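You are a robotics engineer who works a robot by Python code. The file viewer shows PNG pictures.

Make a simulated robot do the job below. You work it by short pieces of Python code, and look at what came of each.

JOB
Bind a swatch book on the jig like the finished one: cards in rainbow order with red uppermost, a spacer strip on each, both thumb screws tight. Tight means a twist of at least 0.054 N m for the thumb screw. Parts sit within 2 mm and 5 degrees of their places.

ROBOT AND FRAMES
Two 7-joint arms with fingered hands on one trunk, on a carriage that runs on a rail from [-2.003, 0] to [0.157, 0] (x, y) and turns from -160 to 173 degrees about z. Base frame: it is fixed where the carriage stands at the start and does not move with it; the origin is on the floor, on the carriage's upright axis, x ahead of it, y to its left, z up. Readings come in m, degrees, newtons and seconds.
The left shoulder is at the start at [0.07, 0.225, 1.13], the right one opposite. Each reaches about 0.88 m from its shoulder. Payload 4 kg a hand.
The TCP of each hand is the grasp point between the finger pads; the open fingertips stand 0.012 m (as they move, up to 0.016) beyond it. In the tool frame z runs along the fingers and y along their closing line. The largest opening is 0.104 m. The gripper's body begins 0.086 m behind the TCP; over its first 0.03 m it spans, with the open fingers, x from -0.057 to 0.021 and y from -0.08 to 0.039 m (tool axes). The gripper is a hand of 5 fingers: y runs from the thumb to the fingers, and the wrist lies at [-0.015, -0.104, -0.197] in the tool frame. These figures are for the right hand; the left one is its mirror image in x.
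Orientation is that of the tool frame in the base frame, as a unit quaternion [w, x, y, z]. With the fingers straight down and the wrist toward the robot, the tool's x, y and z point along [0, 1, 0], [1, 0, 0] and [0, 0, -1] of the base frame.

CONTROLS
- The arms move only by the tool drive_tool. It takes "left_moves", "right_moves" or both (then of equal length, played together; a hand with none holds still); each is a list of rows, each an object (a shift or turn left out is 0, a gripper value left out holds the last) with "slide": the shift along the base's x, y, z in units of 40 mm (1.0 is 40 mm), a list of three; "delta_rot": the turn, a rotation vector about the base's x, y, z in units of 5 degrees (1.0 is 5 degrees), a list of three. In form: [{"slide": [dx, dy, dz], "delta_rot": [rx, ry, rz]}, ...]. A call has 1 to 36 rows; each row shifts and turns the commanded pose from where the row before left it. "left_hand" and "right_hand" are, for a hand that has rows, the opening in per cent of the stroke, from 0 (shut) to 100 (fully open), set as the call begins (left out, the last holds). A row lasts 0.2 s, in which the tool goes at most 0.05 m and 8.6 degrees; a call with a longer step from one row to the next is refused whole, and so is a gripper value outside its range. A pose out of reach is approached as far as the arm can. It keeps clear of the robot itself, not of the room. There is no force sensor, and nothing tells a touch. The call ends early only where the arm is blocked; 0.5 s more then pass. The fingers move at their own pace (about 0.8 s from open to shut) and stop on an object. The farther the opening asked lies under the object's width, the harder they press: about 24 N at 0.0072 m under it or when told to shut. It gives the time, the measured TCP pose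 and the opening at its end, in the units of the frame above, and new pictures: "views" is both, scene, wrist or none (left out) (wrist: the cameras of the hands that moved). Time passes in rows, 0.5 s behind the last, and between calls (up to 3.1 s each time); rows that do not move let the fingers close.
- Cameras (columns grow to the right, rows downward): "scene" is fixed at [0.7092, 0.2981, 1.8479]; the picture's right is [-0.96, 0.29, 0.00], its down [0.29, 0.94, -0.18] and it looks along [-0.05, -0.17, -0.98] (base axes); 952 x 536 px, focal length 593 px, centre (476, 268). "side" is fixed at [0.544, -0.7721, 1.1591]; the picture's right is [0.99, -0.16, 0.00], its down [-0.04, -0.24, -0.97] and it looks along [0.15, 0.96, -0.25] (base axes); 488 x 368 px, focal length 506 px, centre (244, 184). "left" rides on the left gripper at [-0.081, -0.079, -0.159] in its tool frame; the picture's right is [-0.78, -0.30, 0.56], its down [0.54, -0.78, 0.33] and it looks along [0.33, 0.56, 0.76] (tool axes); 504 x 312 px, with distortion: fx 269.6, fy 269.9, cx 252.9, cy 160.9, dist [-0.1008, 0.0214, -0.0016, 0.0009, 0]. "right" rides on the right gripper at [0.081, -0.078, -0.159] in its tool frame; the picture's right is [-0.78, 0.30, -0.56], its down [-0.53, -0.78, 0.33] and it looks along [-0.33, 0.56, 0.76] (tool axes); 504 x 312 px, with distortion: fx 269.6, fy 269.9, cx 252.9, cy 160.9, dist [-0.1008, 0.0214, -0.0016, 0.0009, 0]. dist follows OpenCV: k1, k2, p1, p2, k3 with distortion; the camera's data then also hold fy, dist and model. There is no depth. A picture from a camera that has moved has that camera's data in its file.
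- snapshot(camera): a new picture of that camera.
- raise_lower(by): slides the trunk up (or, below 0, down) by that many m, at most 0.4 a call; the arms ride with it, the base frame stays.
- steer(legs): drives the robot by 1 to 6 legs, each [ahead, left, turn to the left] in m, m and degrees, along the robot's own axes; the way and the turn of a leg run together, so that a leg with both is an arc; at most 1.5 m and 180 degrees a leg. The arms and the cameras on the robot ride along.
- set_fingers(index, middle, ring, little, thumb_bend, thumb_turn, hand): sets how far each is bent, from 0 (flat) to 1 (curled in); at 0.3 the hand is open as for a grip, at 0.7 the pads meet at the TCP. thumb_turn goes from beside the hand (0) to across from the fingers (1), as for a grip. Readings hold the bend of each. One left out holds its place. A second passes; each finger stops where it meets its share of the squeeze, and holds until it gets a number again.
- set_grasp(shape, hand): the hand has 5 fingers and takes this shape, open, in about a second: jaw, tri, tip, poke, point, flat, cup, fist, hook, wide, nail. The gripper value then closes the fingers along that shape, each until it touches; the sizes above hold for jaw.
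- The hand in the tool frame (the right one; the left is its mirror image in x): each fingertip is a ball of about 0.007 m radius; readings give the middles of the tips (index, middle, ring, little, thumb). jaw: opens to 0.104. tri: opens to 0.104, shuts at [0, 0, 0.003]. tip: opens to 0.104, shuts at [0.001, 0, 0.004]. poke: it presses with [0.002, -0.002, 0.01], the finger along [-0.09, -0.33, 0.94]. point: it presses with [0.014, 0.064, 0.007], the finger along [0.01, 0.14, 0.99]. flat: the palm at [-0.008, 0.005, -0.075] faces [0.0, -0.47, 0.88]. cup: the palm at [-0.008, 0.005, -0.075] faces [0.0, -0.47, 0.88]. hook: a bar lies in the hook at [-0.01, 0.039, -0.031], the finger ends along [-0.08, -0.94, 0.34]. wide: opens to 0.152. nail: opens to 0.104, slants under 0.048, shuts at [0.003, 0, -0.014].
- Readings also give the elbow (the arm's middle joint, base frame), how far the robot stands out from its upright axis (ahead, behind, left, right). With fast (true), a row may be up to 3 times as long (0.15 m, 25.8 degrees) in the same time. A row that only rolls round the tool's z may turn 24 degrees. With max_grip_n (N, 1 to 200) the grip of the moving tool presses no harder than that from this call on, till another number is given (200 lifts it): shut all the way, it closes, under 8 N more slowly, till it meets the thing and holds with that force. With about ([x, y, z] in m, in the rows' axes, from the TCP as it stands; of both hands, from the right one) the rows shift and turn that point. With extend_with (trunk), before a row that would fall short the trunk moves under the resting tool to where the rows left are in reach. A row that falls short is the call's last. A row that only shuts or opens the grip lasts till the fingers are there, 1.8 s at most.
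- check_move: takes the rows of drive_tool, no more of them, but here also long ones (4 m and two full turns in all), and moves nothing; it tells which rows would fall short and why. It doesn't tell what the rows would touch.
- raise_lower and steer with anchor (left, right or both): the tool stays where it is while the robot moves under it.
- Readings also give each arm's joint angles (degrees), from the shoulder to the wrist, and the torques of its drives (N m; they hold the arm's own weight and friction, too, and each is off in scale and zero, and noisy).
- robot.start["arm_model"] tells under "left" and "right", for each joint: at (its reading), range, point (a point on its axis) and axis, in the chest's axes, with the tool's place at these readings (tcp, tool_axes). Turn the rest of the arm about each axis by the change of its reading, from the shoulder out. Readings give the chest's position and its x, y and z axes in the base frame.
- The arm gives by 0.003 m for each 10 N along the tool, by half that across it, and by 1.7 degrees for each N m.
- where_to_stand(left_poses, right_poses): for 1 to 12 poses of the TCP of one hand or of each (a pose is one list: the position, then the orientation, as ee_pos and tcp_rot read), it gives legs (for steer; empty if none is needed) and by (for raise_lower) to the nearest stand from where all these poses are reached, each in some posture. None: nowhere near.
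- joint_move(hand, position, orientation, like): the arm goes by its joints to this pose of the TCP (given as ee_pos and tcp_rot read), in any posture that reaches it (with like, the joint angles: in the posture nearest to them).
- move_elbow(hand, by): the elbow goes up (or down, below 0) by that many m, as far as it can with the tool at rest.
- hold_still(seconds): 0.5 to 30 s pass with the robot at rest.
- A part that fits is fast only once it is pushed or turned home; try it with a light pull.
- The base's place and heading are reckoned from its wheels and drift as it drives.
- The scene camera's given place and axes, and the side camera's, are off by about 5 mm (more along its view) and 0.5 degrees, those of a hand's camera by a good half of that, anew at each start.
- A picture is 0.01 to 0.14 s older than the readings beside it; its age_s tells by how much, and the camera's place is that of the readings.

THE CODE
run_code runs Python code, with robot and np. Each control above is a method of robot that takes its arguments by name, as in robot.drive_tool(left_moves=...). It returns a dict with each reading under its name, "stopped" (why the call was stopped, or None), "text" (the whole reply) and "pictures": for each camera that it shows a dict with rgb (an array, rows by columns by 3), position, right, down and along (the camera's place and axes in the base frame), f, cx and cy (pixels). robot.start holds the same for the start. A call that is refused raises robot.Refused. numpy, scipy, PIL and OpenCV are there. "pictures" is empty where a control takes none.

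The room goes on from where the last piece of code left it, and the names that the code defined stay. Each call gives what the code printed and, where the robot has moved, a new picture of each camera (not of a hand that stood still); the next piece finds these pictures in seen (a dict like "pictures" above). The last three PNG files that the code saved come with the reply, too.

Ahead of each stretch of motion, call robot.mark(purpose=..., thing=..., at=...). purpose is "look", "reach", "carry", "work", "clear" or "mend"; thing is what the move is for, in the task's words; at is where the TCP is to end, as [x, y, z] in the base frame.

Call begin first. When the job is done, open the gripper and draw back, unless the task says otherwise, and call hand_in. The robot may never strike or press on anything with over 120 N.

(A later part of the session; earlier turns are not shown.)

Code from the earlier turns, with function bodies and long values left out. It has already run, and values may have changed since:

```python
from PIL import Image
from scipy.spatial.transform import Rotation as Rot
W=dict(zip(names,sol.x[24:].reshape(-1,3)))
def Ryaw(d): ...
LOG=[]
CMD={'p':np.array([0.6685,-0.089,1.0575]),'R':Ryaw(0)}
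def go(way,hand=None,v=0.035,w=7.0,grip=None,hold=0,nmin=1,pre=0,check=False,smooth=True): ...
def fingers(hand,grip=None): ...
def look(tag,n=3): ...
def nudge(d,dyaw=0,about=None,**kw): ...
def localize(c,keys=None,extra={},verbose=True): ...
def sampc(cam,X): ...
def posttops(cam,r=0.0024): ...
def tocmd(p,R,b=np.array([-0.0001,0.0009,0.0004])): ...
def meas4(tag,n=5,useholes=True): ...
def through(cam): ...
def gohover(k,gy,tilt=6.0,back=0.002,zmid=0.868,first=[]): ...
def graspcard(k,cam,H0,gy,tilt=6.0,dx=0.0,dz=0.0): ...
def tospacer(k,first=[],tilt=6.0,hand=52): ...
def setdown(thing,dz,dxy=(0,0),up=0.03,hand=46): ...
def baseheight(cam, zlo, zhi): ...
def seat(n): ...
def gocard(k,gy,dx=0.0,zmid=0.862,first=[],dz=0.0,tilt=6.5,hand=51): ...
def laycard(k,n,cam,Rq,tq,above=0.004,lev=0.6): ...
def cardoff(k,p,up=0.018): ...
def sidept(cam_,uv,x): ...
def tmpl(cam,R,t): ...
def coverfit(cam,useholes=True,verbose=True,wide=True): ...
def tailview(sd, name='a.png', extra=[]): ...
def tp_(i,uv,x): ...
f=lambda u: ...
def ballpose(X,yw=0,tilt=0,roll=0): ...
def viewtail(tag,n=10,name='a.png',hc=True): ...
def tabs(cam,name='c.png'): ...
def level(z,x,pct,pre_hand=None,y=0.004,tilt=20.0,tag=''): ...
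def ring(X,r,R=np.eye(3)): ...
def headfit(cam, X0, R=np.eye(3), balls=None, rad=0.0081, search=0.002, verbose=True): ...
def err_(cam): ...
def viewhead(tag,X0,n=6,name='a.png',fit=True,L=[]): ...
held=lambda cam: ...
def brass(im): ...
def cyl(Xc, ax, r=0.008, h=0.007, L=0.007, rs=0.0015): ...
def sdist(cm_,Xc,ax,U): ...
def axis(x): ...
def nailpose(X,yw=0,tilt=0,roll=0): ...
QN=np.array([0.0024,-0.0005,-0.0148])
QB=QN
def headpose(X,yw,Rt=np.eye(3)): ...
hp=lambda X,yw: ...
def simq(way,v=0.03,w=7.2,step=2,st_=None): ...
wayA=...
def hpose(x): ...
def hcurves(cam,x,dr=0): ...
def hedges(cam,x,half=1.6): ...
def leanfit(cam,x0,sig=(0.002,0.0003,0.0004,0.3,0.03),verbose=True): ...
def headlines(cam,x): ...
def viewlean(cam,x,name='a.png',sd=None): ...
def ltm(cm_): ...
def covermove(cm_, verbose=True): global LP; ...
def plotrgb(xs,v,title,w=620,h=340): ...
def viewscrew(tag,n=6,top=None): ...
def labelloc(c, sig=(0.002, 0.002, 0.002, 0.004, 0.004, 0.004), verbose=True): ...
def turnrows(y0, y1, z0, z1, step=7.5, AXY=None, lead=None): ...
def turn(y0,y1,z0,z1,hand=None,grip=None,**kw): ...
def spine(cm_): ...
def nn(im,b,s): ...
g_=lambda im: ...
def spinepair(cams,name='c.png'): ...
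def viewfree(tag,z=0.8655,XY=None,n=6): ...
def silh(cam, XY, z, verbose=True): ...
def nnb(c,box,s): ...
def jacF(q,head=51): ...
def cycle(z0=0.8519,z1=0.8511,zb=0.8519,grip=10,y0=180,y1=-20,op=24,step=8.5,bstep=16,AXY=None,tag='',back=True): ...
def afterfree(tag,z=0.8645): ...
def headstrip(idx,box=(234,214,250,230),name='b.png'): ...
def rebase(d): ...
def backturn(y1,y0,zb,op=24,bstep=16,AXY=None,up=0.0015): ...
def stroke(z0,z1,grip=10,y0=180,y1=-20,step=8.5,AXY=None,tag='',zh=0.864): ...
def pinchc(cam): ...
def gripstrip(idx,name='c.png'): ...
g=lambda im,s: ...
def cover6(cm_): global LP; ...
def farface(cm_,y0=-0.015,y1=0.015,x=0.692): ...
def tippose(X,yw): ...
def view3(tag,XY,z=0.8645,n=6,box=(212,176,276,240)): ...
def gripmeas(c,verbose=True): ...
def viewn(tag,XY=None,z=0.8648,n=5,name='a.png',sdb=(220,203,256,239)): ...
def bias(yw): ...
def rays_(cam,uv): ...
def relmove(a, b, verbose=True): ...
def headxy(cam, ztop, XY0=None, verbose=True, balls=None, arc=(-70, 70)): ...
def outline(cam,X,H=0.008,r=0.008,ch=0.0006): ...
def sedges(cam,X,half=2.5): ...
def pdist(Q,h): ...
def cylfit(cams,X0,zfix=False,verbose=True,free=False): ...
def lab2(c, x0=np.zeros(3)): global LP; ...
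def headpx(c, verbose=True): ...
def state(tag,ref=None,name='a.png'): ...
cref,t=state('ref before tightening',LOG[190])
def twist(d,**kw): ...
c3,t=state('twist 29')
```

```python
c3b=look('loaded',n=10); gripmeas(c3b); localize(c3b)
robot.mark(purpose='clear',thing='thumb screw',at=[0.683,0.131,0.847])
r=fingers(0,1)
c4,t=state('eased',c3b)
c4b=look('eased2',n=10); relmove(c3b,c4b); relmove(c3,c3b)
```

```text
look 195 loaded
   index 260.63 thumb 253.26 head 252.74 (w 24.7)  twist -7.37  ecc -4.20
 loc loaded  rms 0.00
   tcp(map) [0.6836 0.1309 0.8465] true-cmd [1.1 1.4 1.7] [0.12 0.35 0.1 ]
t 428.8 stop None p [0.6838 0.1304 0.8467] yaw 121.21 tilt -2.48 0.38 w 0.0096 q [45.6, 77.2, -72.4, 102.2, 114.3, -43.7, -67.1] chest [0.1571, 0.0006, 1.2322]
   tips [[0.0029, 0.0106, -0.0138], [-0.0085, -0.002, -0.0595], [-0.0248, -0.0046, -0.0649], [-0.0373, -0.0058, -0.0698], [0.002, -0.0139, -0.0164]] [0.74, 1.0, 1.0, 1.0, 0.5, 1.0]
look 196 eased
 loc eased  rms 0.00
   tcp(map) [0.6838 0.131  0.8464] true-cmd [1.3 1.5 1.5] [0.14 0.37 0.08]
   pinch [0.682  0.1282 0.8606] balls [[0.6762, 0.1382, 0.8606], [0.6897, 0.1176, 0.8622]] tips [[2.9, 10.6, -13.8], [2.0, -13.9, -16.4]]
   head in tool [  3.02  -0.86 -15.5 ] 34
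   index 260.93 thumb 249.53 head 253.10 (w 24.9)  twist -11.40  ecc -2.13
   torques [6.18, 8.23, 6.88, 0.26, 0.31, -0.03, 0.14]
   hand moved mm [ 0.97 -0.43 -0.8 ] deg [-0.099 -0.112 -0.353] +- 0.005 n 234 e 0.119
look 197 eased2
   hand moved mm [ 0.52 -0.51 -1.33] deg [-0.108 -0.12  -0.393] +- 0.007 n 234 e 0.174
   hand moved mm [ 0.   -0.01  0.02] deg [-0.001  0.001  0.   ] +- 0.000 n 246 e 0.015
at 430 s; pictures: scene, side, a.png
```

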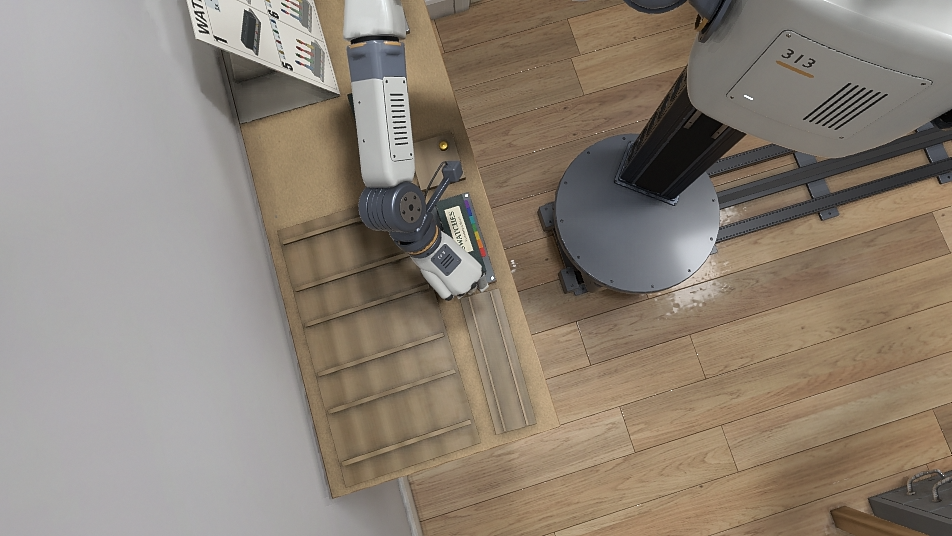

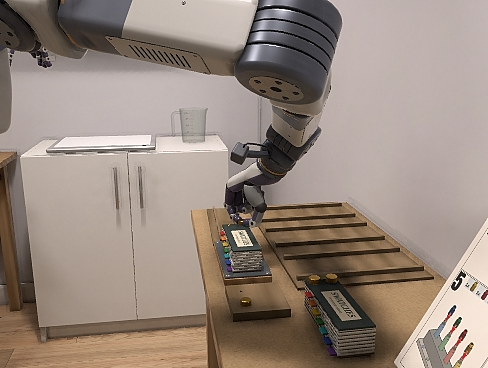

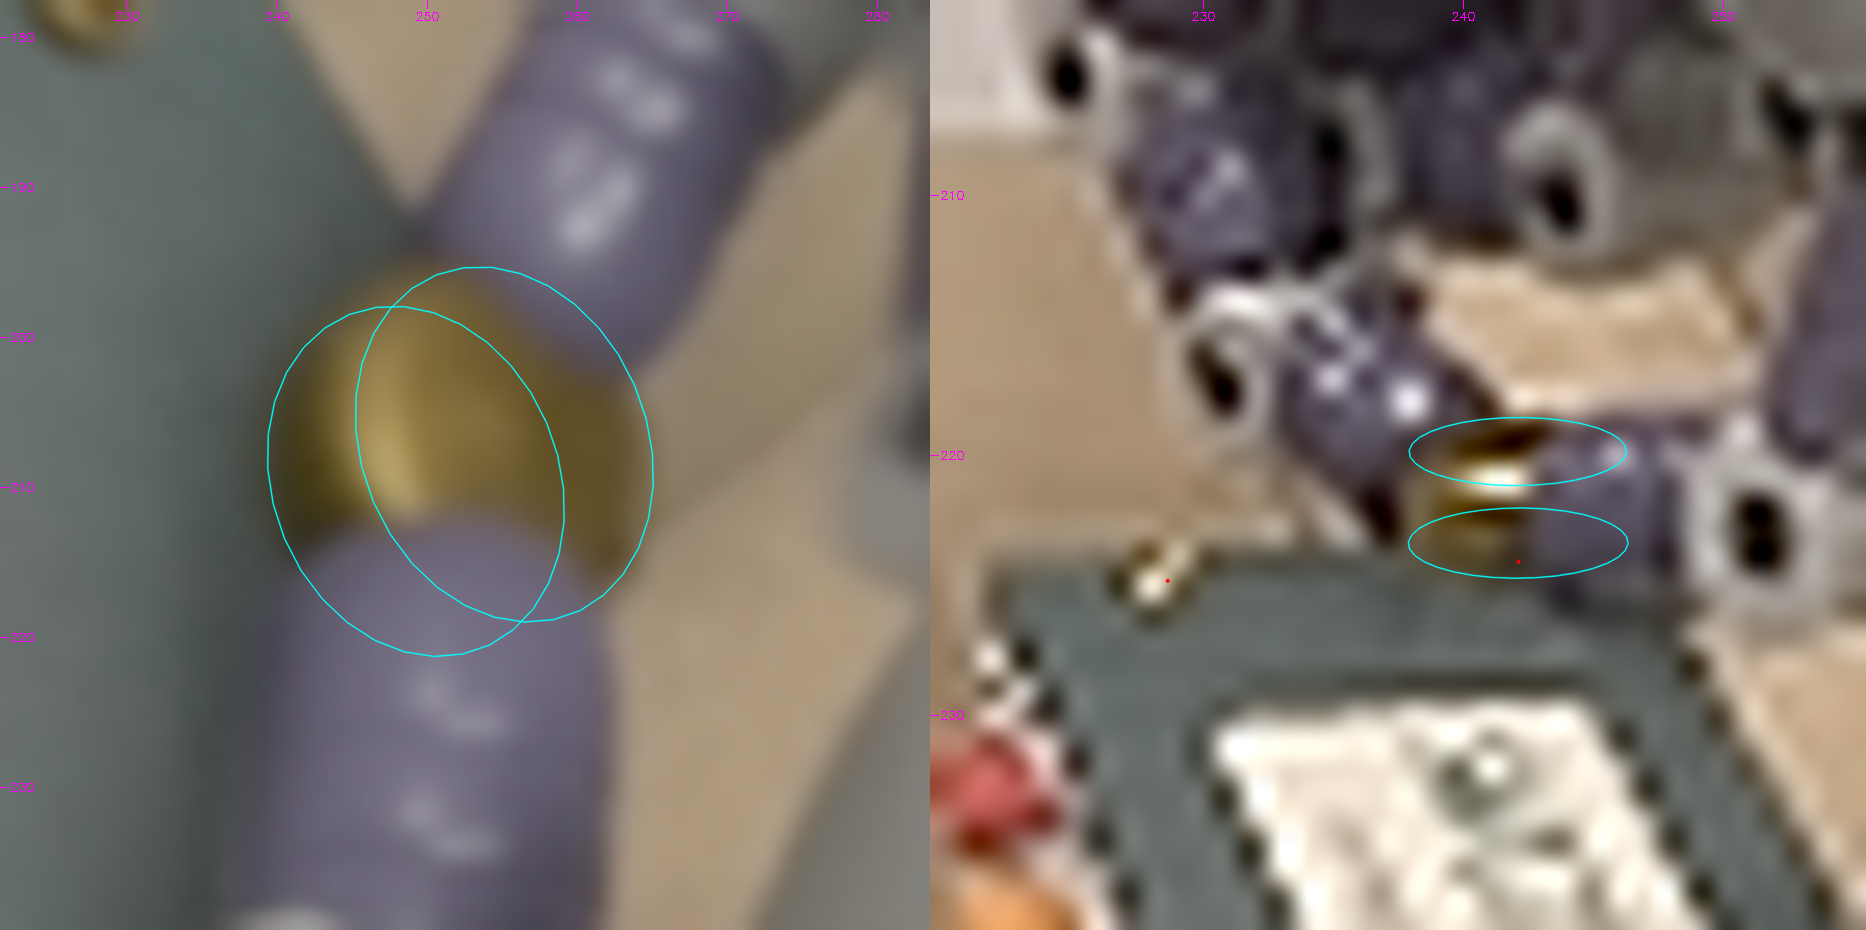

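```python
c5=look('eased rest',n=10); gripmeas(c5); relmove(c3b,c5); relmove(c4b,c5)
try:
    for p,R in wayA: print(np.round(p,4), np.round(Rot.from_matrix(R@Ryaw(0).T).as_rotvec(degrees=True),1))
except Exception as e: print(e)
```

```text
look 198 eased rest
   index 260.47 thumb 249.67 head 254.25 (w 24.7)  twist -10.80  ecc -0.82
   hand moved mm [ 0.53 -0.52 -1.31] deg [-0.109 -0.12  -0.395] +- 0.007 n 234 e 0.169
   hand moved mm [-0.    0.01  0.01] deg [-0.001 -0.    -0.   ] +- 0.000 n 220 e 0.012
[ 0.6517 -0.0645  0.8435] [ 0.  0. 40.]
[ 0.6532 -0.0475  0.8655] [ 0.  0. 40.]
[0.6604 0.0178 0.8715] [ 0.  0. 46.]
[0.6708 0.0888 0.8695] [ 0.  0. 66.]
[0.6797 0.1309 0.8675] [  0.   0. 105.]
[0.6809 0.1395 0.8655] [  0.   0. 150.]
[0.6803 0.1387 0.8618] [  0.   0. 180.]
at 430 s; pictures: none, as the robot has not moved
```

```python
for i in range(170,192): print(i,LOG[i]['tag'],np.round(LOG[i]['cmd_p'],4),LOG[i]['r']['right_width'])
for i in range(160,190):
    if np.allclose(LOG[i]['cmd_p'],LOG[i+1]['cmd_p'],atol=1e-5) and np.allclose(LOG[i]['cmd_R'],LOG[i+1]['cmd_R'],atol=1e-4):
        print(i,LOG[i]['tag'],'->',LOG[i+1]['tag']); relmove(LOG[i],LOG[i+1])
```

```text
170 free 180 f [0.6796 0.1301 0.8501] 0.0253
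171 stroke end 7 [0.6811 0.1241 0.8483] 0.0105
172 free 180 g [0.6789 0.1301 0.849 ] 0.0246
173 stroke end 8 [0.6809 0.1242 0.8483] 0.0
174 free 180 h [0.6793 0.1301 0.8492] 0.0256
175 tri above [0.6807 0.127  0.8853] 0.0244
176 tri at [0.6819 0.1261 0.8674] 0.0244
177 tri grip [0.6819 0.1261 0.8674] 0.0075
178 nail above [0.6803 0.1291 0.8844] 0.025
179 at 9 [0.6793 0.1302 0.8493] 0.0254
180 grip 9 [0.6793 0.1302 0.8493] 0.0112
181 9 at 80 [0.6838 0.1281 0.8494] 0.0076
182 let down [0.6838 0.1281 0.8519] 0.0279
183 at 150 [0.6806 0.1305 0.8494] 0.0251
184 grip 10 [0.6795 0.1286 0.8489] 0.0054
185 let down 2 [0.68   0.1298 0.8519] 0.0315
186 at 150 b [0.6808 0.1302 0.8483] 0.0211
187 light 11 [0.6808 0.1302 0.8483] 0.0111
188 pressed 11 [0.6808 0.1302 0.8448] 0.0111
189 12 N [0.6808 0.1302 0.8448] 0.0107
190 20 N [0.6808 0.1302 0.8448] 0.0103
191 ref before tightening [0.6808 0.1302 0.8448] 0.0103
162 free 180 c -> grip 4
   hand moved mm [ 0.06 -0.25  1.01] deg [-0.117 -0.135 -0.173] +- 0.004 n 348 e 0.160
176 tri at -> tri grip
   hand moved mm [-0.29  0.38  3.37] deg [ 0.144 -0.07  -0.015] +- 0.005 n 349 e 0.188
179 at 9 -> grip 9
   hand moved mm [ 0.09 -0.23  0.15] deg [ 0.011 -0.054 -0.042] +- 0.003 n 345 e 0.137
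186 at 150 b -> light 11
   hand moved mm [0.13 0.31 0.16] deg [ 0.001  0.007 -0.005] +- 0.003 n 231 e 0.084
188 pressed 11 -> 12 N
   hand moved mm [-0.01  0.17 -0.39] deg [-0.015 -0.004  0.034] +- 0.002 n 248 e 0.091
189 12 N -> 20 N
   hand moved mm [-0.1  -0.21  0.09] deg [0.01  0.008 0.008] +- 0.003 n 253 e 0.092
at 430 s; pictures: none, as the robot has not moved
```

```python
print(QN,QB,{k:np.round(v,4) for k,v in W.items() if k.startswith('P') or k.lower().startswith('s')})
for i,c in enumerate(LOG):
    if 130<=i<=160: print(i,c['tag'],np.round(c['cmd_p'],4),c['r']['right_width'])
npz=lambda X,yw,tl=0:tocmd(*nailpose(X,yw,tl),np.array([0.0002,0.0004,0.0002]))
S2=np.array([0.6485,-0.1115])
wayB=[npz([0.6815,0.1275,0.877],119),npz([0.673,0.095,0.888],88),npz([0.661,0.025,0.886],55),npz([0.651,-0.065,0.866],42),npz([S2[0],S2[1],0.836],40)]
Q=simq(wayB); print(Q.round()[::2])
go(wayB,v=0.03,w=7.2,check=True)
```

```text
[ 0.0024 -0.0005 -0.0148] [ 0.0024 -0.0005 -0.0148] {'s0_f': array([0.6776, 0.1797, 0.8164]), 's0_n': array([0.6517, 0.1806, 0.8164]), 's1_f': array([0.6787, 0.2138, 0.8164]), 's1_n': array([0.6527, 0.2146, 0.8164]), 's2_f': array([0.6799, 0.2478, 0.8164]), 's2_n': array([0.6539, 0.2486, 0.8164]), 's3_f': array([0.681 , 0.2818, 0.8164]), 's3_n': array([0.6549, 0.2826, 0.8165]), 's4_f': array([0.6821, 0.3158, 0.8164]), 's4_n': array([0.6561, 0.3166, 0.8165]), 's5_f': array([0.6832, 0.3499, 0.8165]), 's5_n': array([0.6571, 0.3506, 0.8164]), 's6_f': array([0.6843, 0.3837, 0.8164]), 's6_n': array([0.6581, 0.3846, 0.8164]), 'scr1': array([ 0.6486, -0.0677,  0.8211]), 'scr2': array([ 0.6485, -0.1115,  0.8211]), 'Pn': array([0.6552, 0.1269, 0.8553]), 'Pf': array([0.6809, 0.1268, 0.8553])}
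130 front placed [0.6669 0.0715 0.8787] 0.0476
131 above tail [0.6637 0.002  0.8424] 0.0696
132 level 1 [0.6639 0.0025 0.8266] 0.0696
133 level 1 shut [0.6639 0.0025 0.8266] 0.055
134 level 2 [0.6674 0.002  0.8332] 0.055
135 level shut 2 [0.6674 0.002  0.8332] 0.043
136 hover scr1 [ 0.6487 -0.0684  0.8417] 0.0541
137 at scr1 [ 0.6489 -0.0679  0.8264] 0.0214
138 scr1 gripped [ 0.6488 -0.0682  0.8254] 0.0107
139 scr1 up 5 [ 0.6488 -0.0682  0.8304] 0.009
140 scr1 tipped [ 0.6488 -0.0682  0.8304] 0.009
141 scr1 let go [ 0.6488 -0.0682  0.8304] 0.0339
142 nail over scr1 [ 0.649  -0.0689  0.8144] 0.0263
143 nails on block [ 0.6501 -0.07    0.8068] 0.0263
144 scr1 nail gripped [ 0.6501 -0.07    0.8057] 0.0148
145 scr1 up 4 [ 0.6501 -0.07    0.8107] 0.011
146 scr1 up 17 [ 0.6506 -0.068   0.8237] 0.0109
147 scr1 near post [0.6803 0.1387 0.8618] 0.0104
148 scr1 over post [0.6788 0.1317 0.8545] 0.0104
149 scr1 entered [0.6795 0.1303 0.8504] 0.0104
150 scr1 yaw 90 [0.6838 0.1277 0.8499] 0.0105
151 scr1 yaw -20 [0.6801 0.1235 0.8501] 0.0108
152 scr1 pull [0.6801 0.1238 0.852 ] 0.0102
153 scr1 pull 2 [0.6801 0.1238 0.8541] 0.0099
154 resume [0.6801 0.1238 0.8541] 0.0099
155 unloaded [0.6818 0.1235 0.8519] 0.0101
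156 free 180 [0.6794 0.13   0.8494] 0.026
157 free 180 [0.6794 0.13   0.8494] 0.026
158 regrip 2 [0.6794 0.13   0.8494] 0.0102
159 stroke 2 end [0.6801 0.1235 0.849 ] 0.0102
160 free 180 b [0.6794 0.13   0.8494] 0.0258
18 rows; max step [ 4.  3.  7.  4. 14.  5. 18.] q6 min 25.0 end [  59.  113. -125.  130.  -25.  -28.  109.] elbow [ 0.555 -0.372  1.283]
[[  47.   78.  -73.  104.  111.  -44.  -63.]
 [  47.   81.  -73.  109.  106.  -40.  -51.]
 [  46.   87.  -75.  116.   92.  -30.  -28.]
 [  44.   91.  -77.  122.   69.  -25.    4.]
 [  44.   95.  -82.  128.   40.  -26.   40.]
 [  46.   99.  -89.  133.   21.  -31.   67.]
 [  48.  104.  -97.  136.    7.  -33.   83.]
 [  51.  110. -109.  136.   -8.  -32.   97.]
 [  57.  113. -122.  132.  -22.  -29.  107.]]
every row is in reach
right fingertips at the last pose, as now bent (base frame): [[0.655, -0.104, 0.835], [0.653, -0.122, 0.872], [0.663, -0.136, 0.88], [0.668, -0.146, 0.886], [0.639, -0.119, 0.837]]
at 430 s; pictures: scene, side
```

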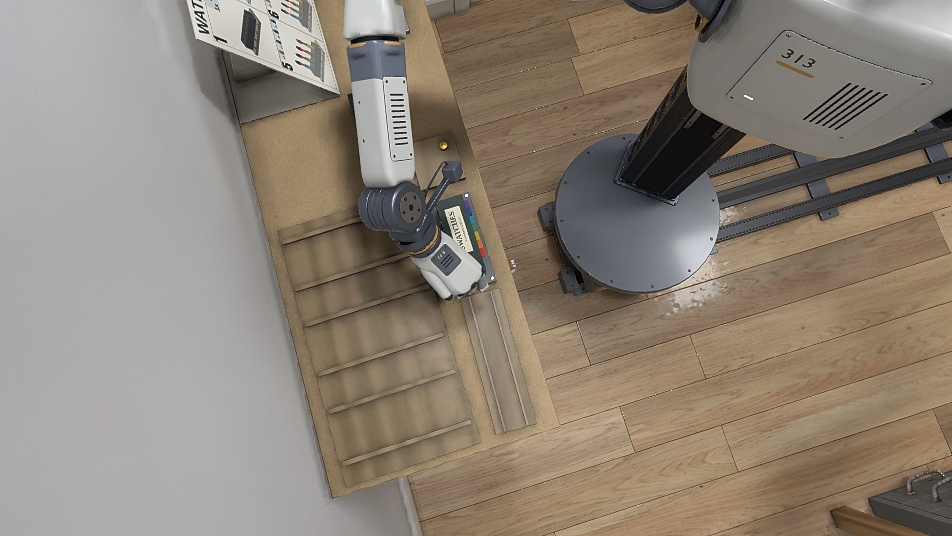

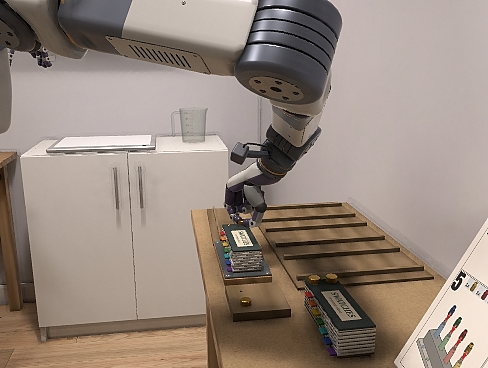

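```python
print([LOG[i]['r']['right_joint angles'] for i in (142,146)])
robot.mark(purpose='clear',thing='thumb screw',at=[0.684,0.131,0.863])
r=nudge([-0.0008,-0.0005,0.002])
r=go([(CMD['p']+[0,0,0.002],CMD['R']),wayB[0]],hand=25,v=0.006,w=7,grip=5)
c,cam,sd=viewn('off screw 1',z=0.8641); covermove(cam) if False else None
Image.fromarray(posttops(cam)).save('b.png'); tailview(sd,'c.png')
```

```text
[[42.1, 104.3, -108.1, 132.4, -21.8, -36.0, 113.7], [41.7, 105.9, -106.2, 133.6, -19.6, -35.2, 111.8]]
t 430.2 stop None p [0.6828 0.13   0.8461] yaw 120.95 tilt -2.15 0.47 w 0.0073 q [45.4, 77.6, -72.5, 102.8, 114.0, -43.3, -66.6] chest [0.1571, 0.0006, 1.2318]
   rows 1 meas-cmd mm [ 1.1232  0.9725 -0.7401]
t 432.0 stop None p [0.6834 0.1298 0.8635] yaw 119.07 tilt 0.14 0.39 w 0.026 q [47.7, 78.5, -72.3, 105.5, 108.8, -44.7, -58.6] chest [0.1569, 0.0006, 1.2319]
   rows 4 meas-cmd mm [0.2433 1.0991 1.5   ]
look 199 off screw 1
 loc off screw 1 j_ln rms 0.06
   tcp(map) [0.6833 0.1304 0.8633] true-cmd [0.1 1.7 1.3] [-0.17  0.2   0.01]
   pinch [0.6811 0.1282 0.8776] balls [[0.6723, 0.1467, 0.8775], [0.6905, 0.1097, 0.8789]] tips [[1.8, 19.6, -14.2], [3.8, -21.7, -15.6]]
at 432 s; pictures: scene, right, side, a.png, b.png, c.png
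```

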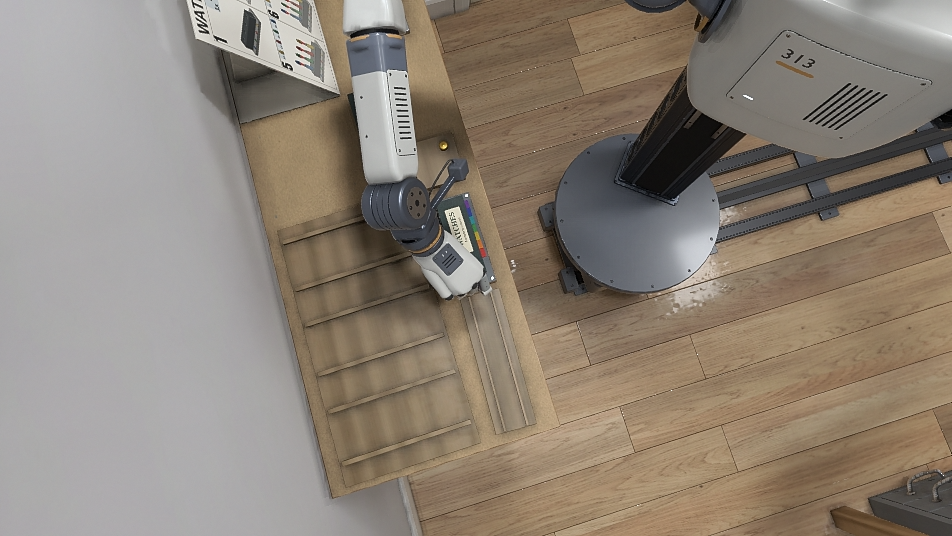

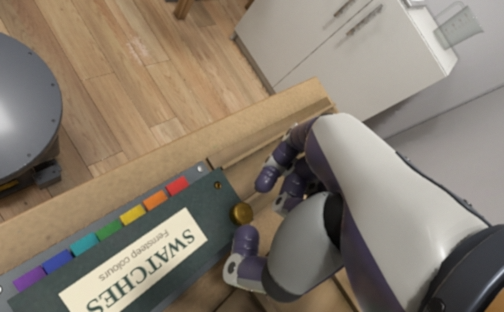

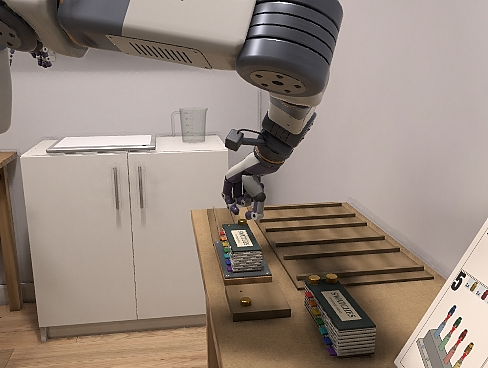

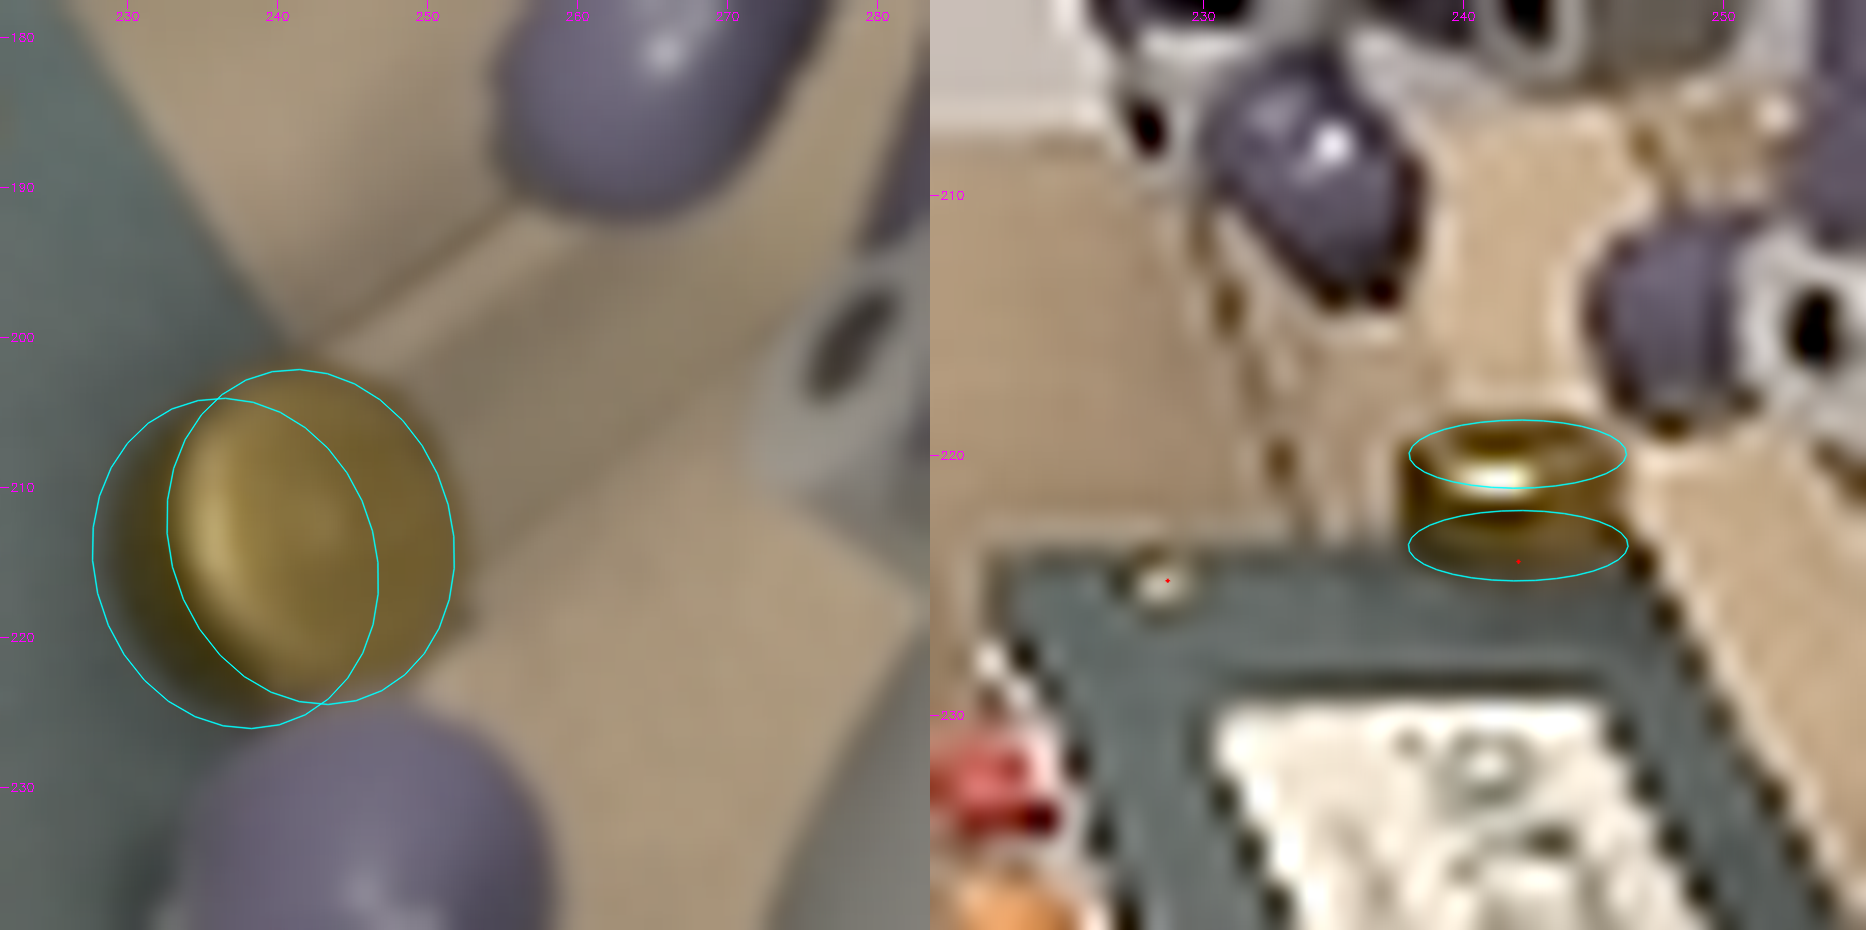

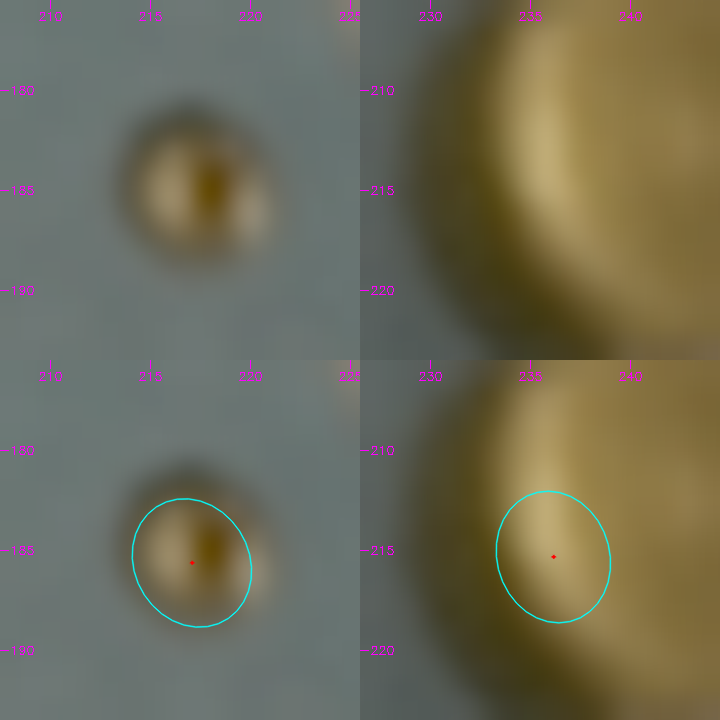

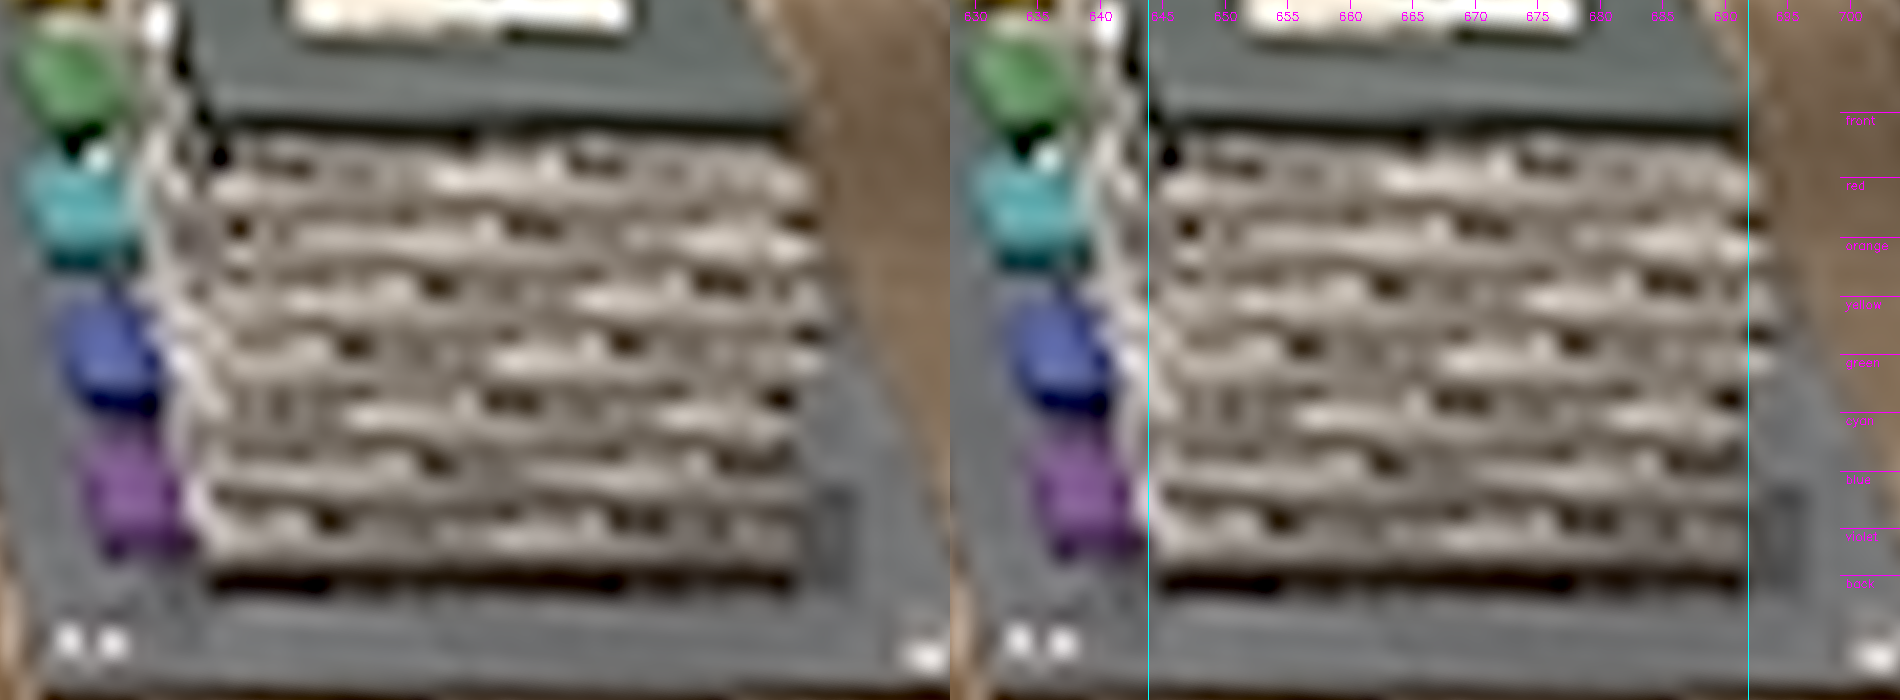

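```python
def hit(cam,uv,z):
    d=rays_(cam,np.array([uv],float))[0]; return cam['position']+d*(z-cam['position'][2])/d[2]
print('near post',hit(cam,(217.7,184.9),0.8563)); headxy(cam,0.8641)
def postfit(cam,X0,z=0.8560,verbose=True):
    xs=np.arange(-0.005,0.00501,0.0001); Xg,Yg=np.meshgrid(xs,xs); X=np.array(X0[:2],float)
    for it in range(3):
        v=sampc(cam,np.stack([Xg+X[0],Yg+X[1],np.full(Xg.shape,z)],-1)); f=(v[...,0]-v[...,2]); r=np.hypot(Xg,Yg); bg=np.median(f[r>0.0045]); hi=np.percentile(f[r<0.003],60)
        m=np.clip((f-bg)/(hi-bg)*1.5-0.25,0,1)*(r<0.0045); X=X+[(m*Xg).sum()/m.sum(),(m*Yg).sum()/m.sum()]
    if verbose: print('   post',np.round(X,5),'r %.2f'%(1000*np.sqrt(m.sum()*1e-8/np.pi)))
    return X
PN1=postfit(cam,(0.655,0.127))
robot.mark(purpose='reach',thing='thumb screw',at=[0.650,-0.113,0.808])
r=go(wayB[1:],v=0.03,w=7.2)
c,cam,X,sd=viewhead('hover scr2',[0.6485,-0.1115,0.8213])
```

```text
near post [0.6545 0.127  0.8563]
   head [0.6817 0.1283] n 18 in tool [ 2.47 -1.13  0.19] e -0.53
   post [0.6551 0.127 ] r 2.86
t 435.6 stop None p [ 0.6519 -0.114   0.82  ] yaw 40.10 tilt -0.01 0.26 w 0.026 q [62.6, 114.7, -126.7, 130.4, -21.8, -26.0, 105.0] chest [0.1567, 0.0, 1.2289]
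   rows 16 meas-cmd mm [ 1.6743 -0.5829 -1.    ]
look 200 hover scr2
 loc hover scr2 j_rf rms 0.05
   tcp(map) [ 0.651  -0.1135  0.82  ] true-cmd [ 0.8 -0.1 -1. ] [0.12 0.07 0.09]
   middle [ 0.6491 -0.112   0.8348] tips [[1.8, 19.6, -14.2], [3.8, -21.7, -15.6]] torques [-1.0, 5.36, 4.8, 1.31, -0.22, -0.17, 0.05]
   head [ 0.6483 -0.1117  0.8213] r 8.02 e 0.10 n 39 in tool [ 3.08 -0.97 -1.28]
at 436 s; pictures: scene, right, side, a.png, b.png
```

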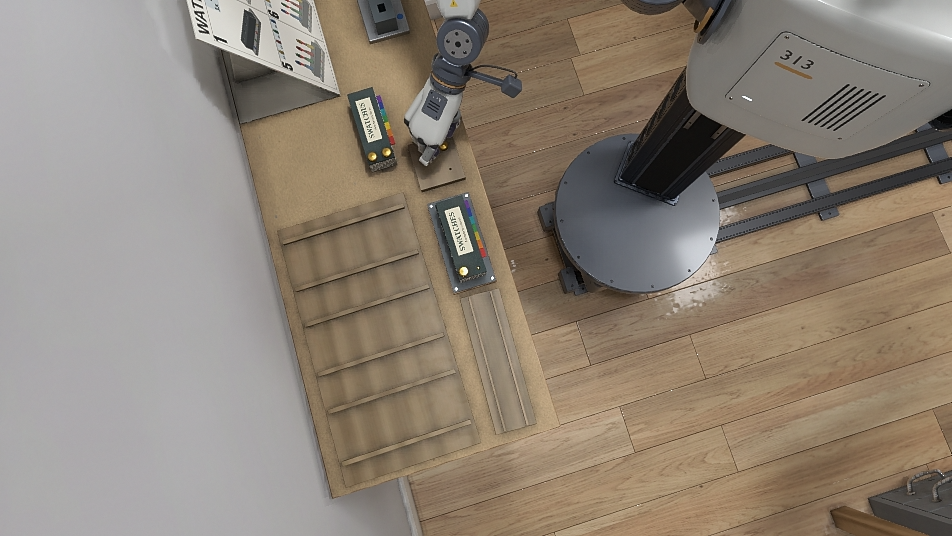

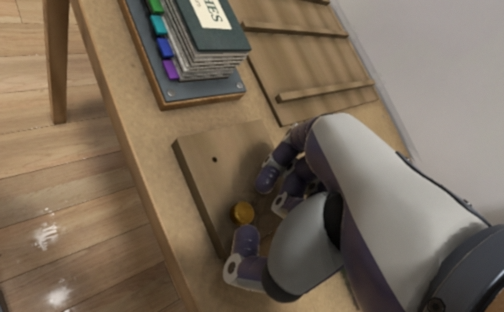

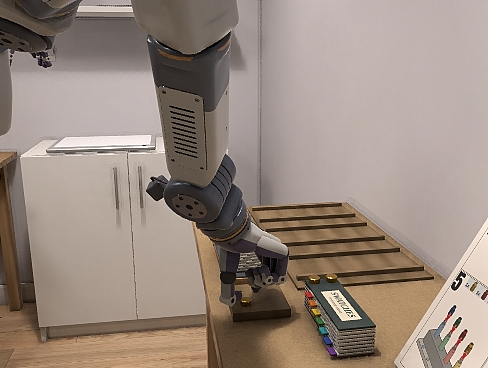

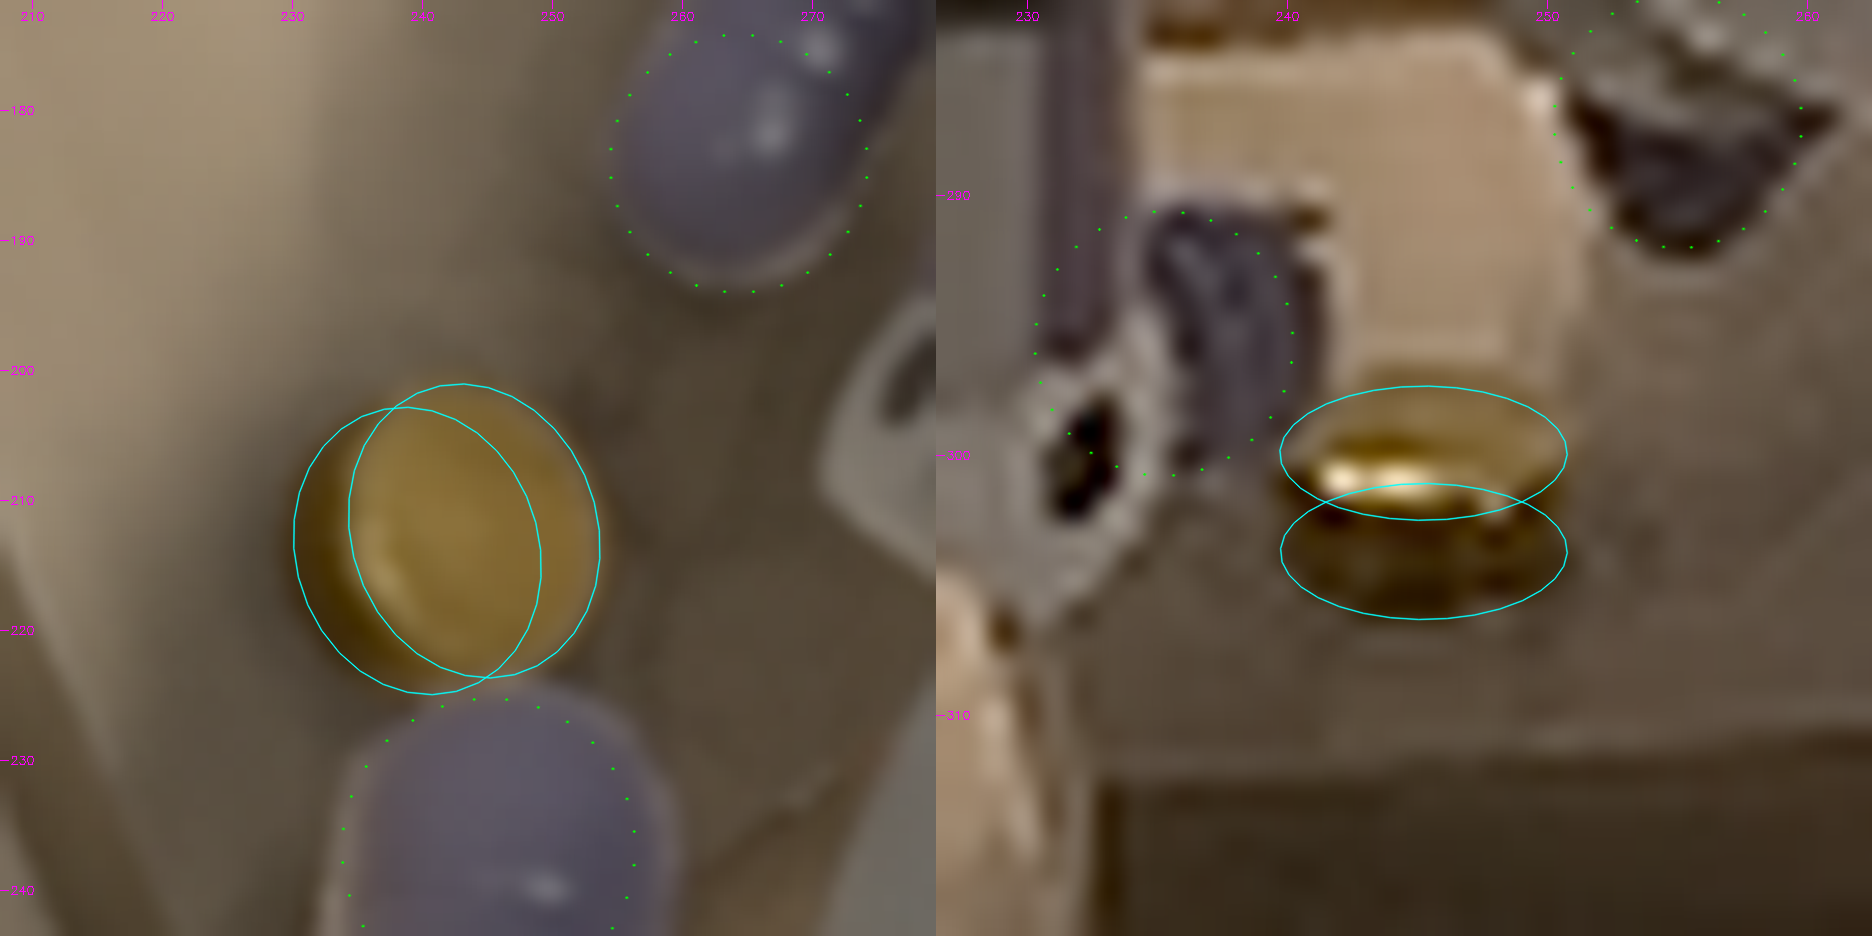

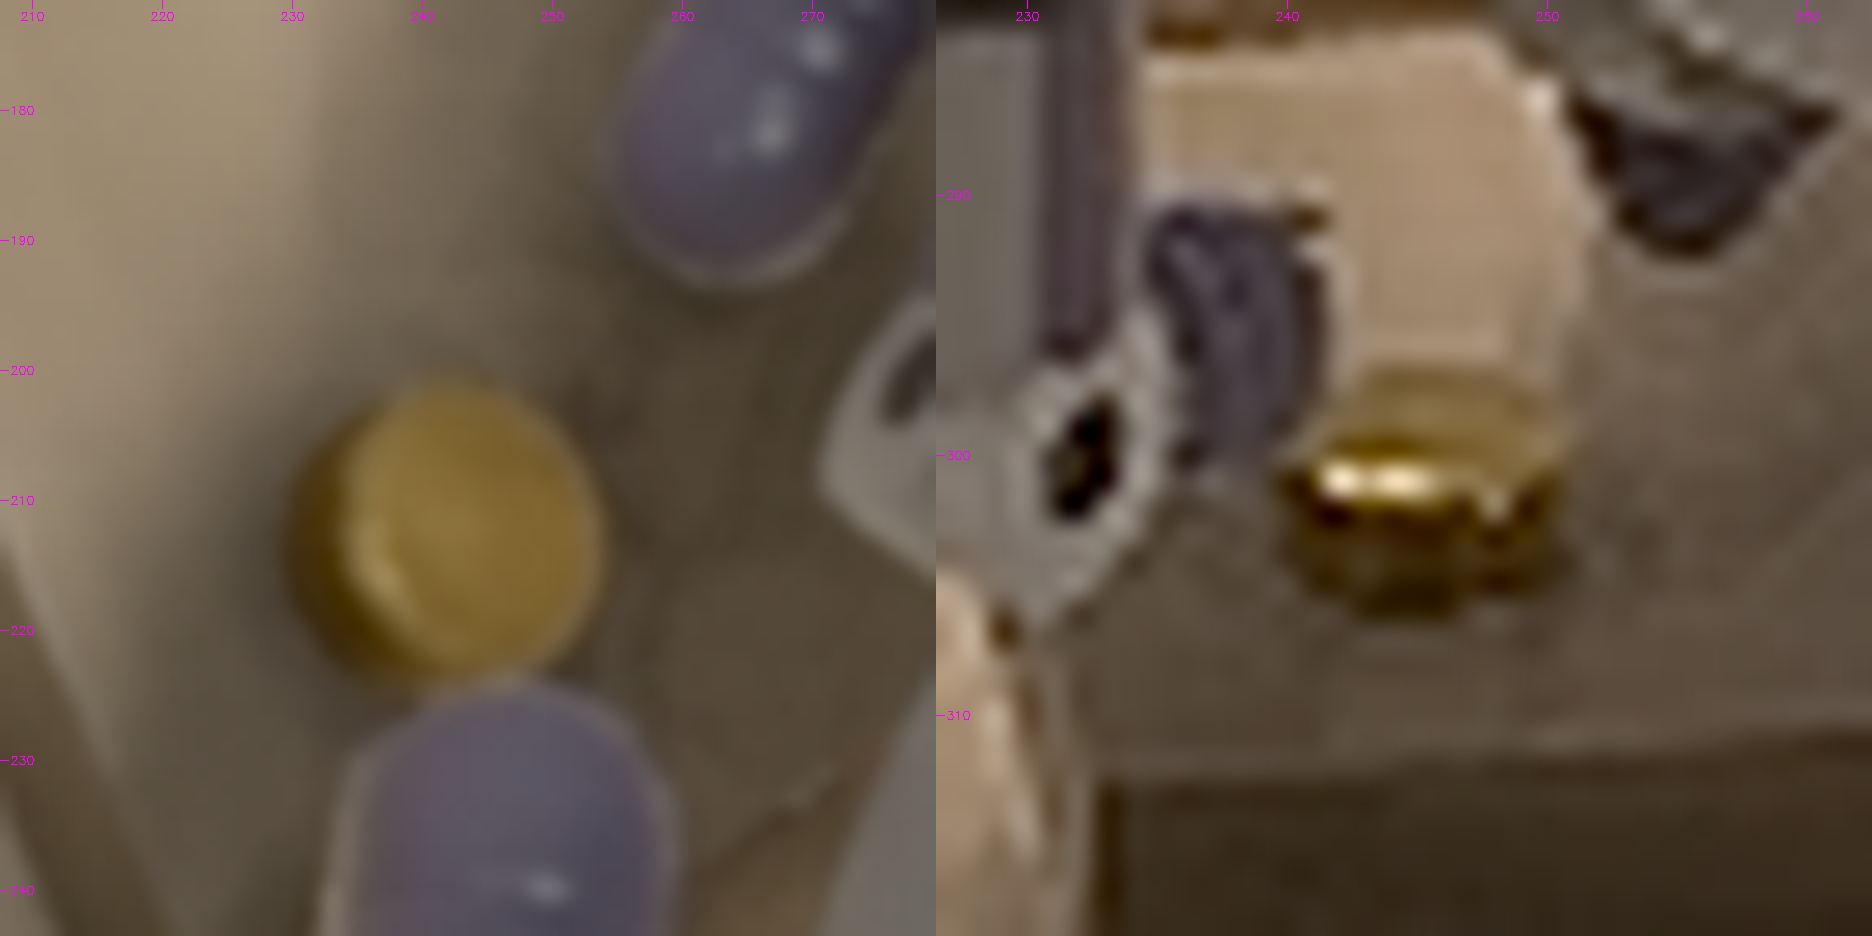

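```python
r=nudge([0,0,-0.0138],v=0.006)
c,cam,X,sd=viewhead('at scr2',[0.6483,-0.1117,0.8213])
```

```text
t 436.7 stop None p [ 0.6516 -0.113   0.8069] yaw 40.10 tilt -0.06 0.15 w 0.026 q [65.2, 112.8, -130.4, 128.7, -24.1, -26.9, 106.9] chest [0.1565, 0.0, 1.2289]
   rows 3 meas-cmd mm [ 1.3743  0.4171 -0.3   ]
look 201 at scr2
 loc at scr2 j_rf j_rn rms 0.25
   tcp(map) [ 0.6513 -0.1128  0.8073] true-cmd [1.  0.6 0.1] [0.08 0.09 0.03]
   middle [ 0.6494 -0.1113  0.8221] tips [[1.8, 19.6, -14.2], [3.8, -21.7, -15.6]] torques [-0.6, 4.71, 3.69, 1.58, -0.48, -0.26, 0.04]
   head [ 0.6485 -0.1116  0.8213] r 8.11 e 0.33 n 48 in tool [  2.72  -1.33 -13.97]
at 437 s; pictures: scene, right, side, a.png, b.png
```

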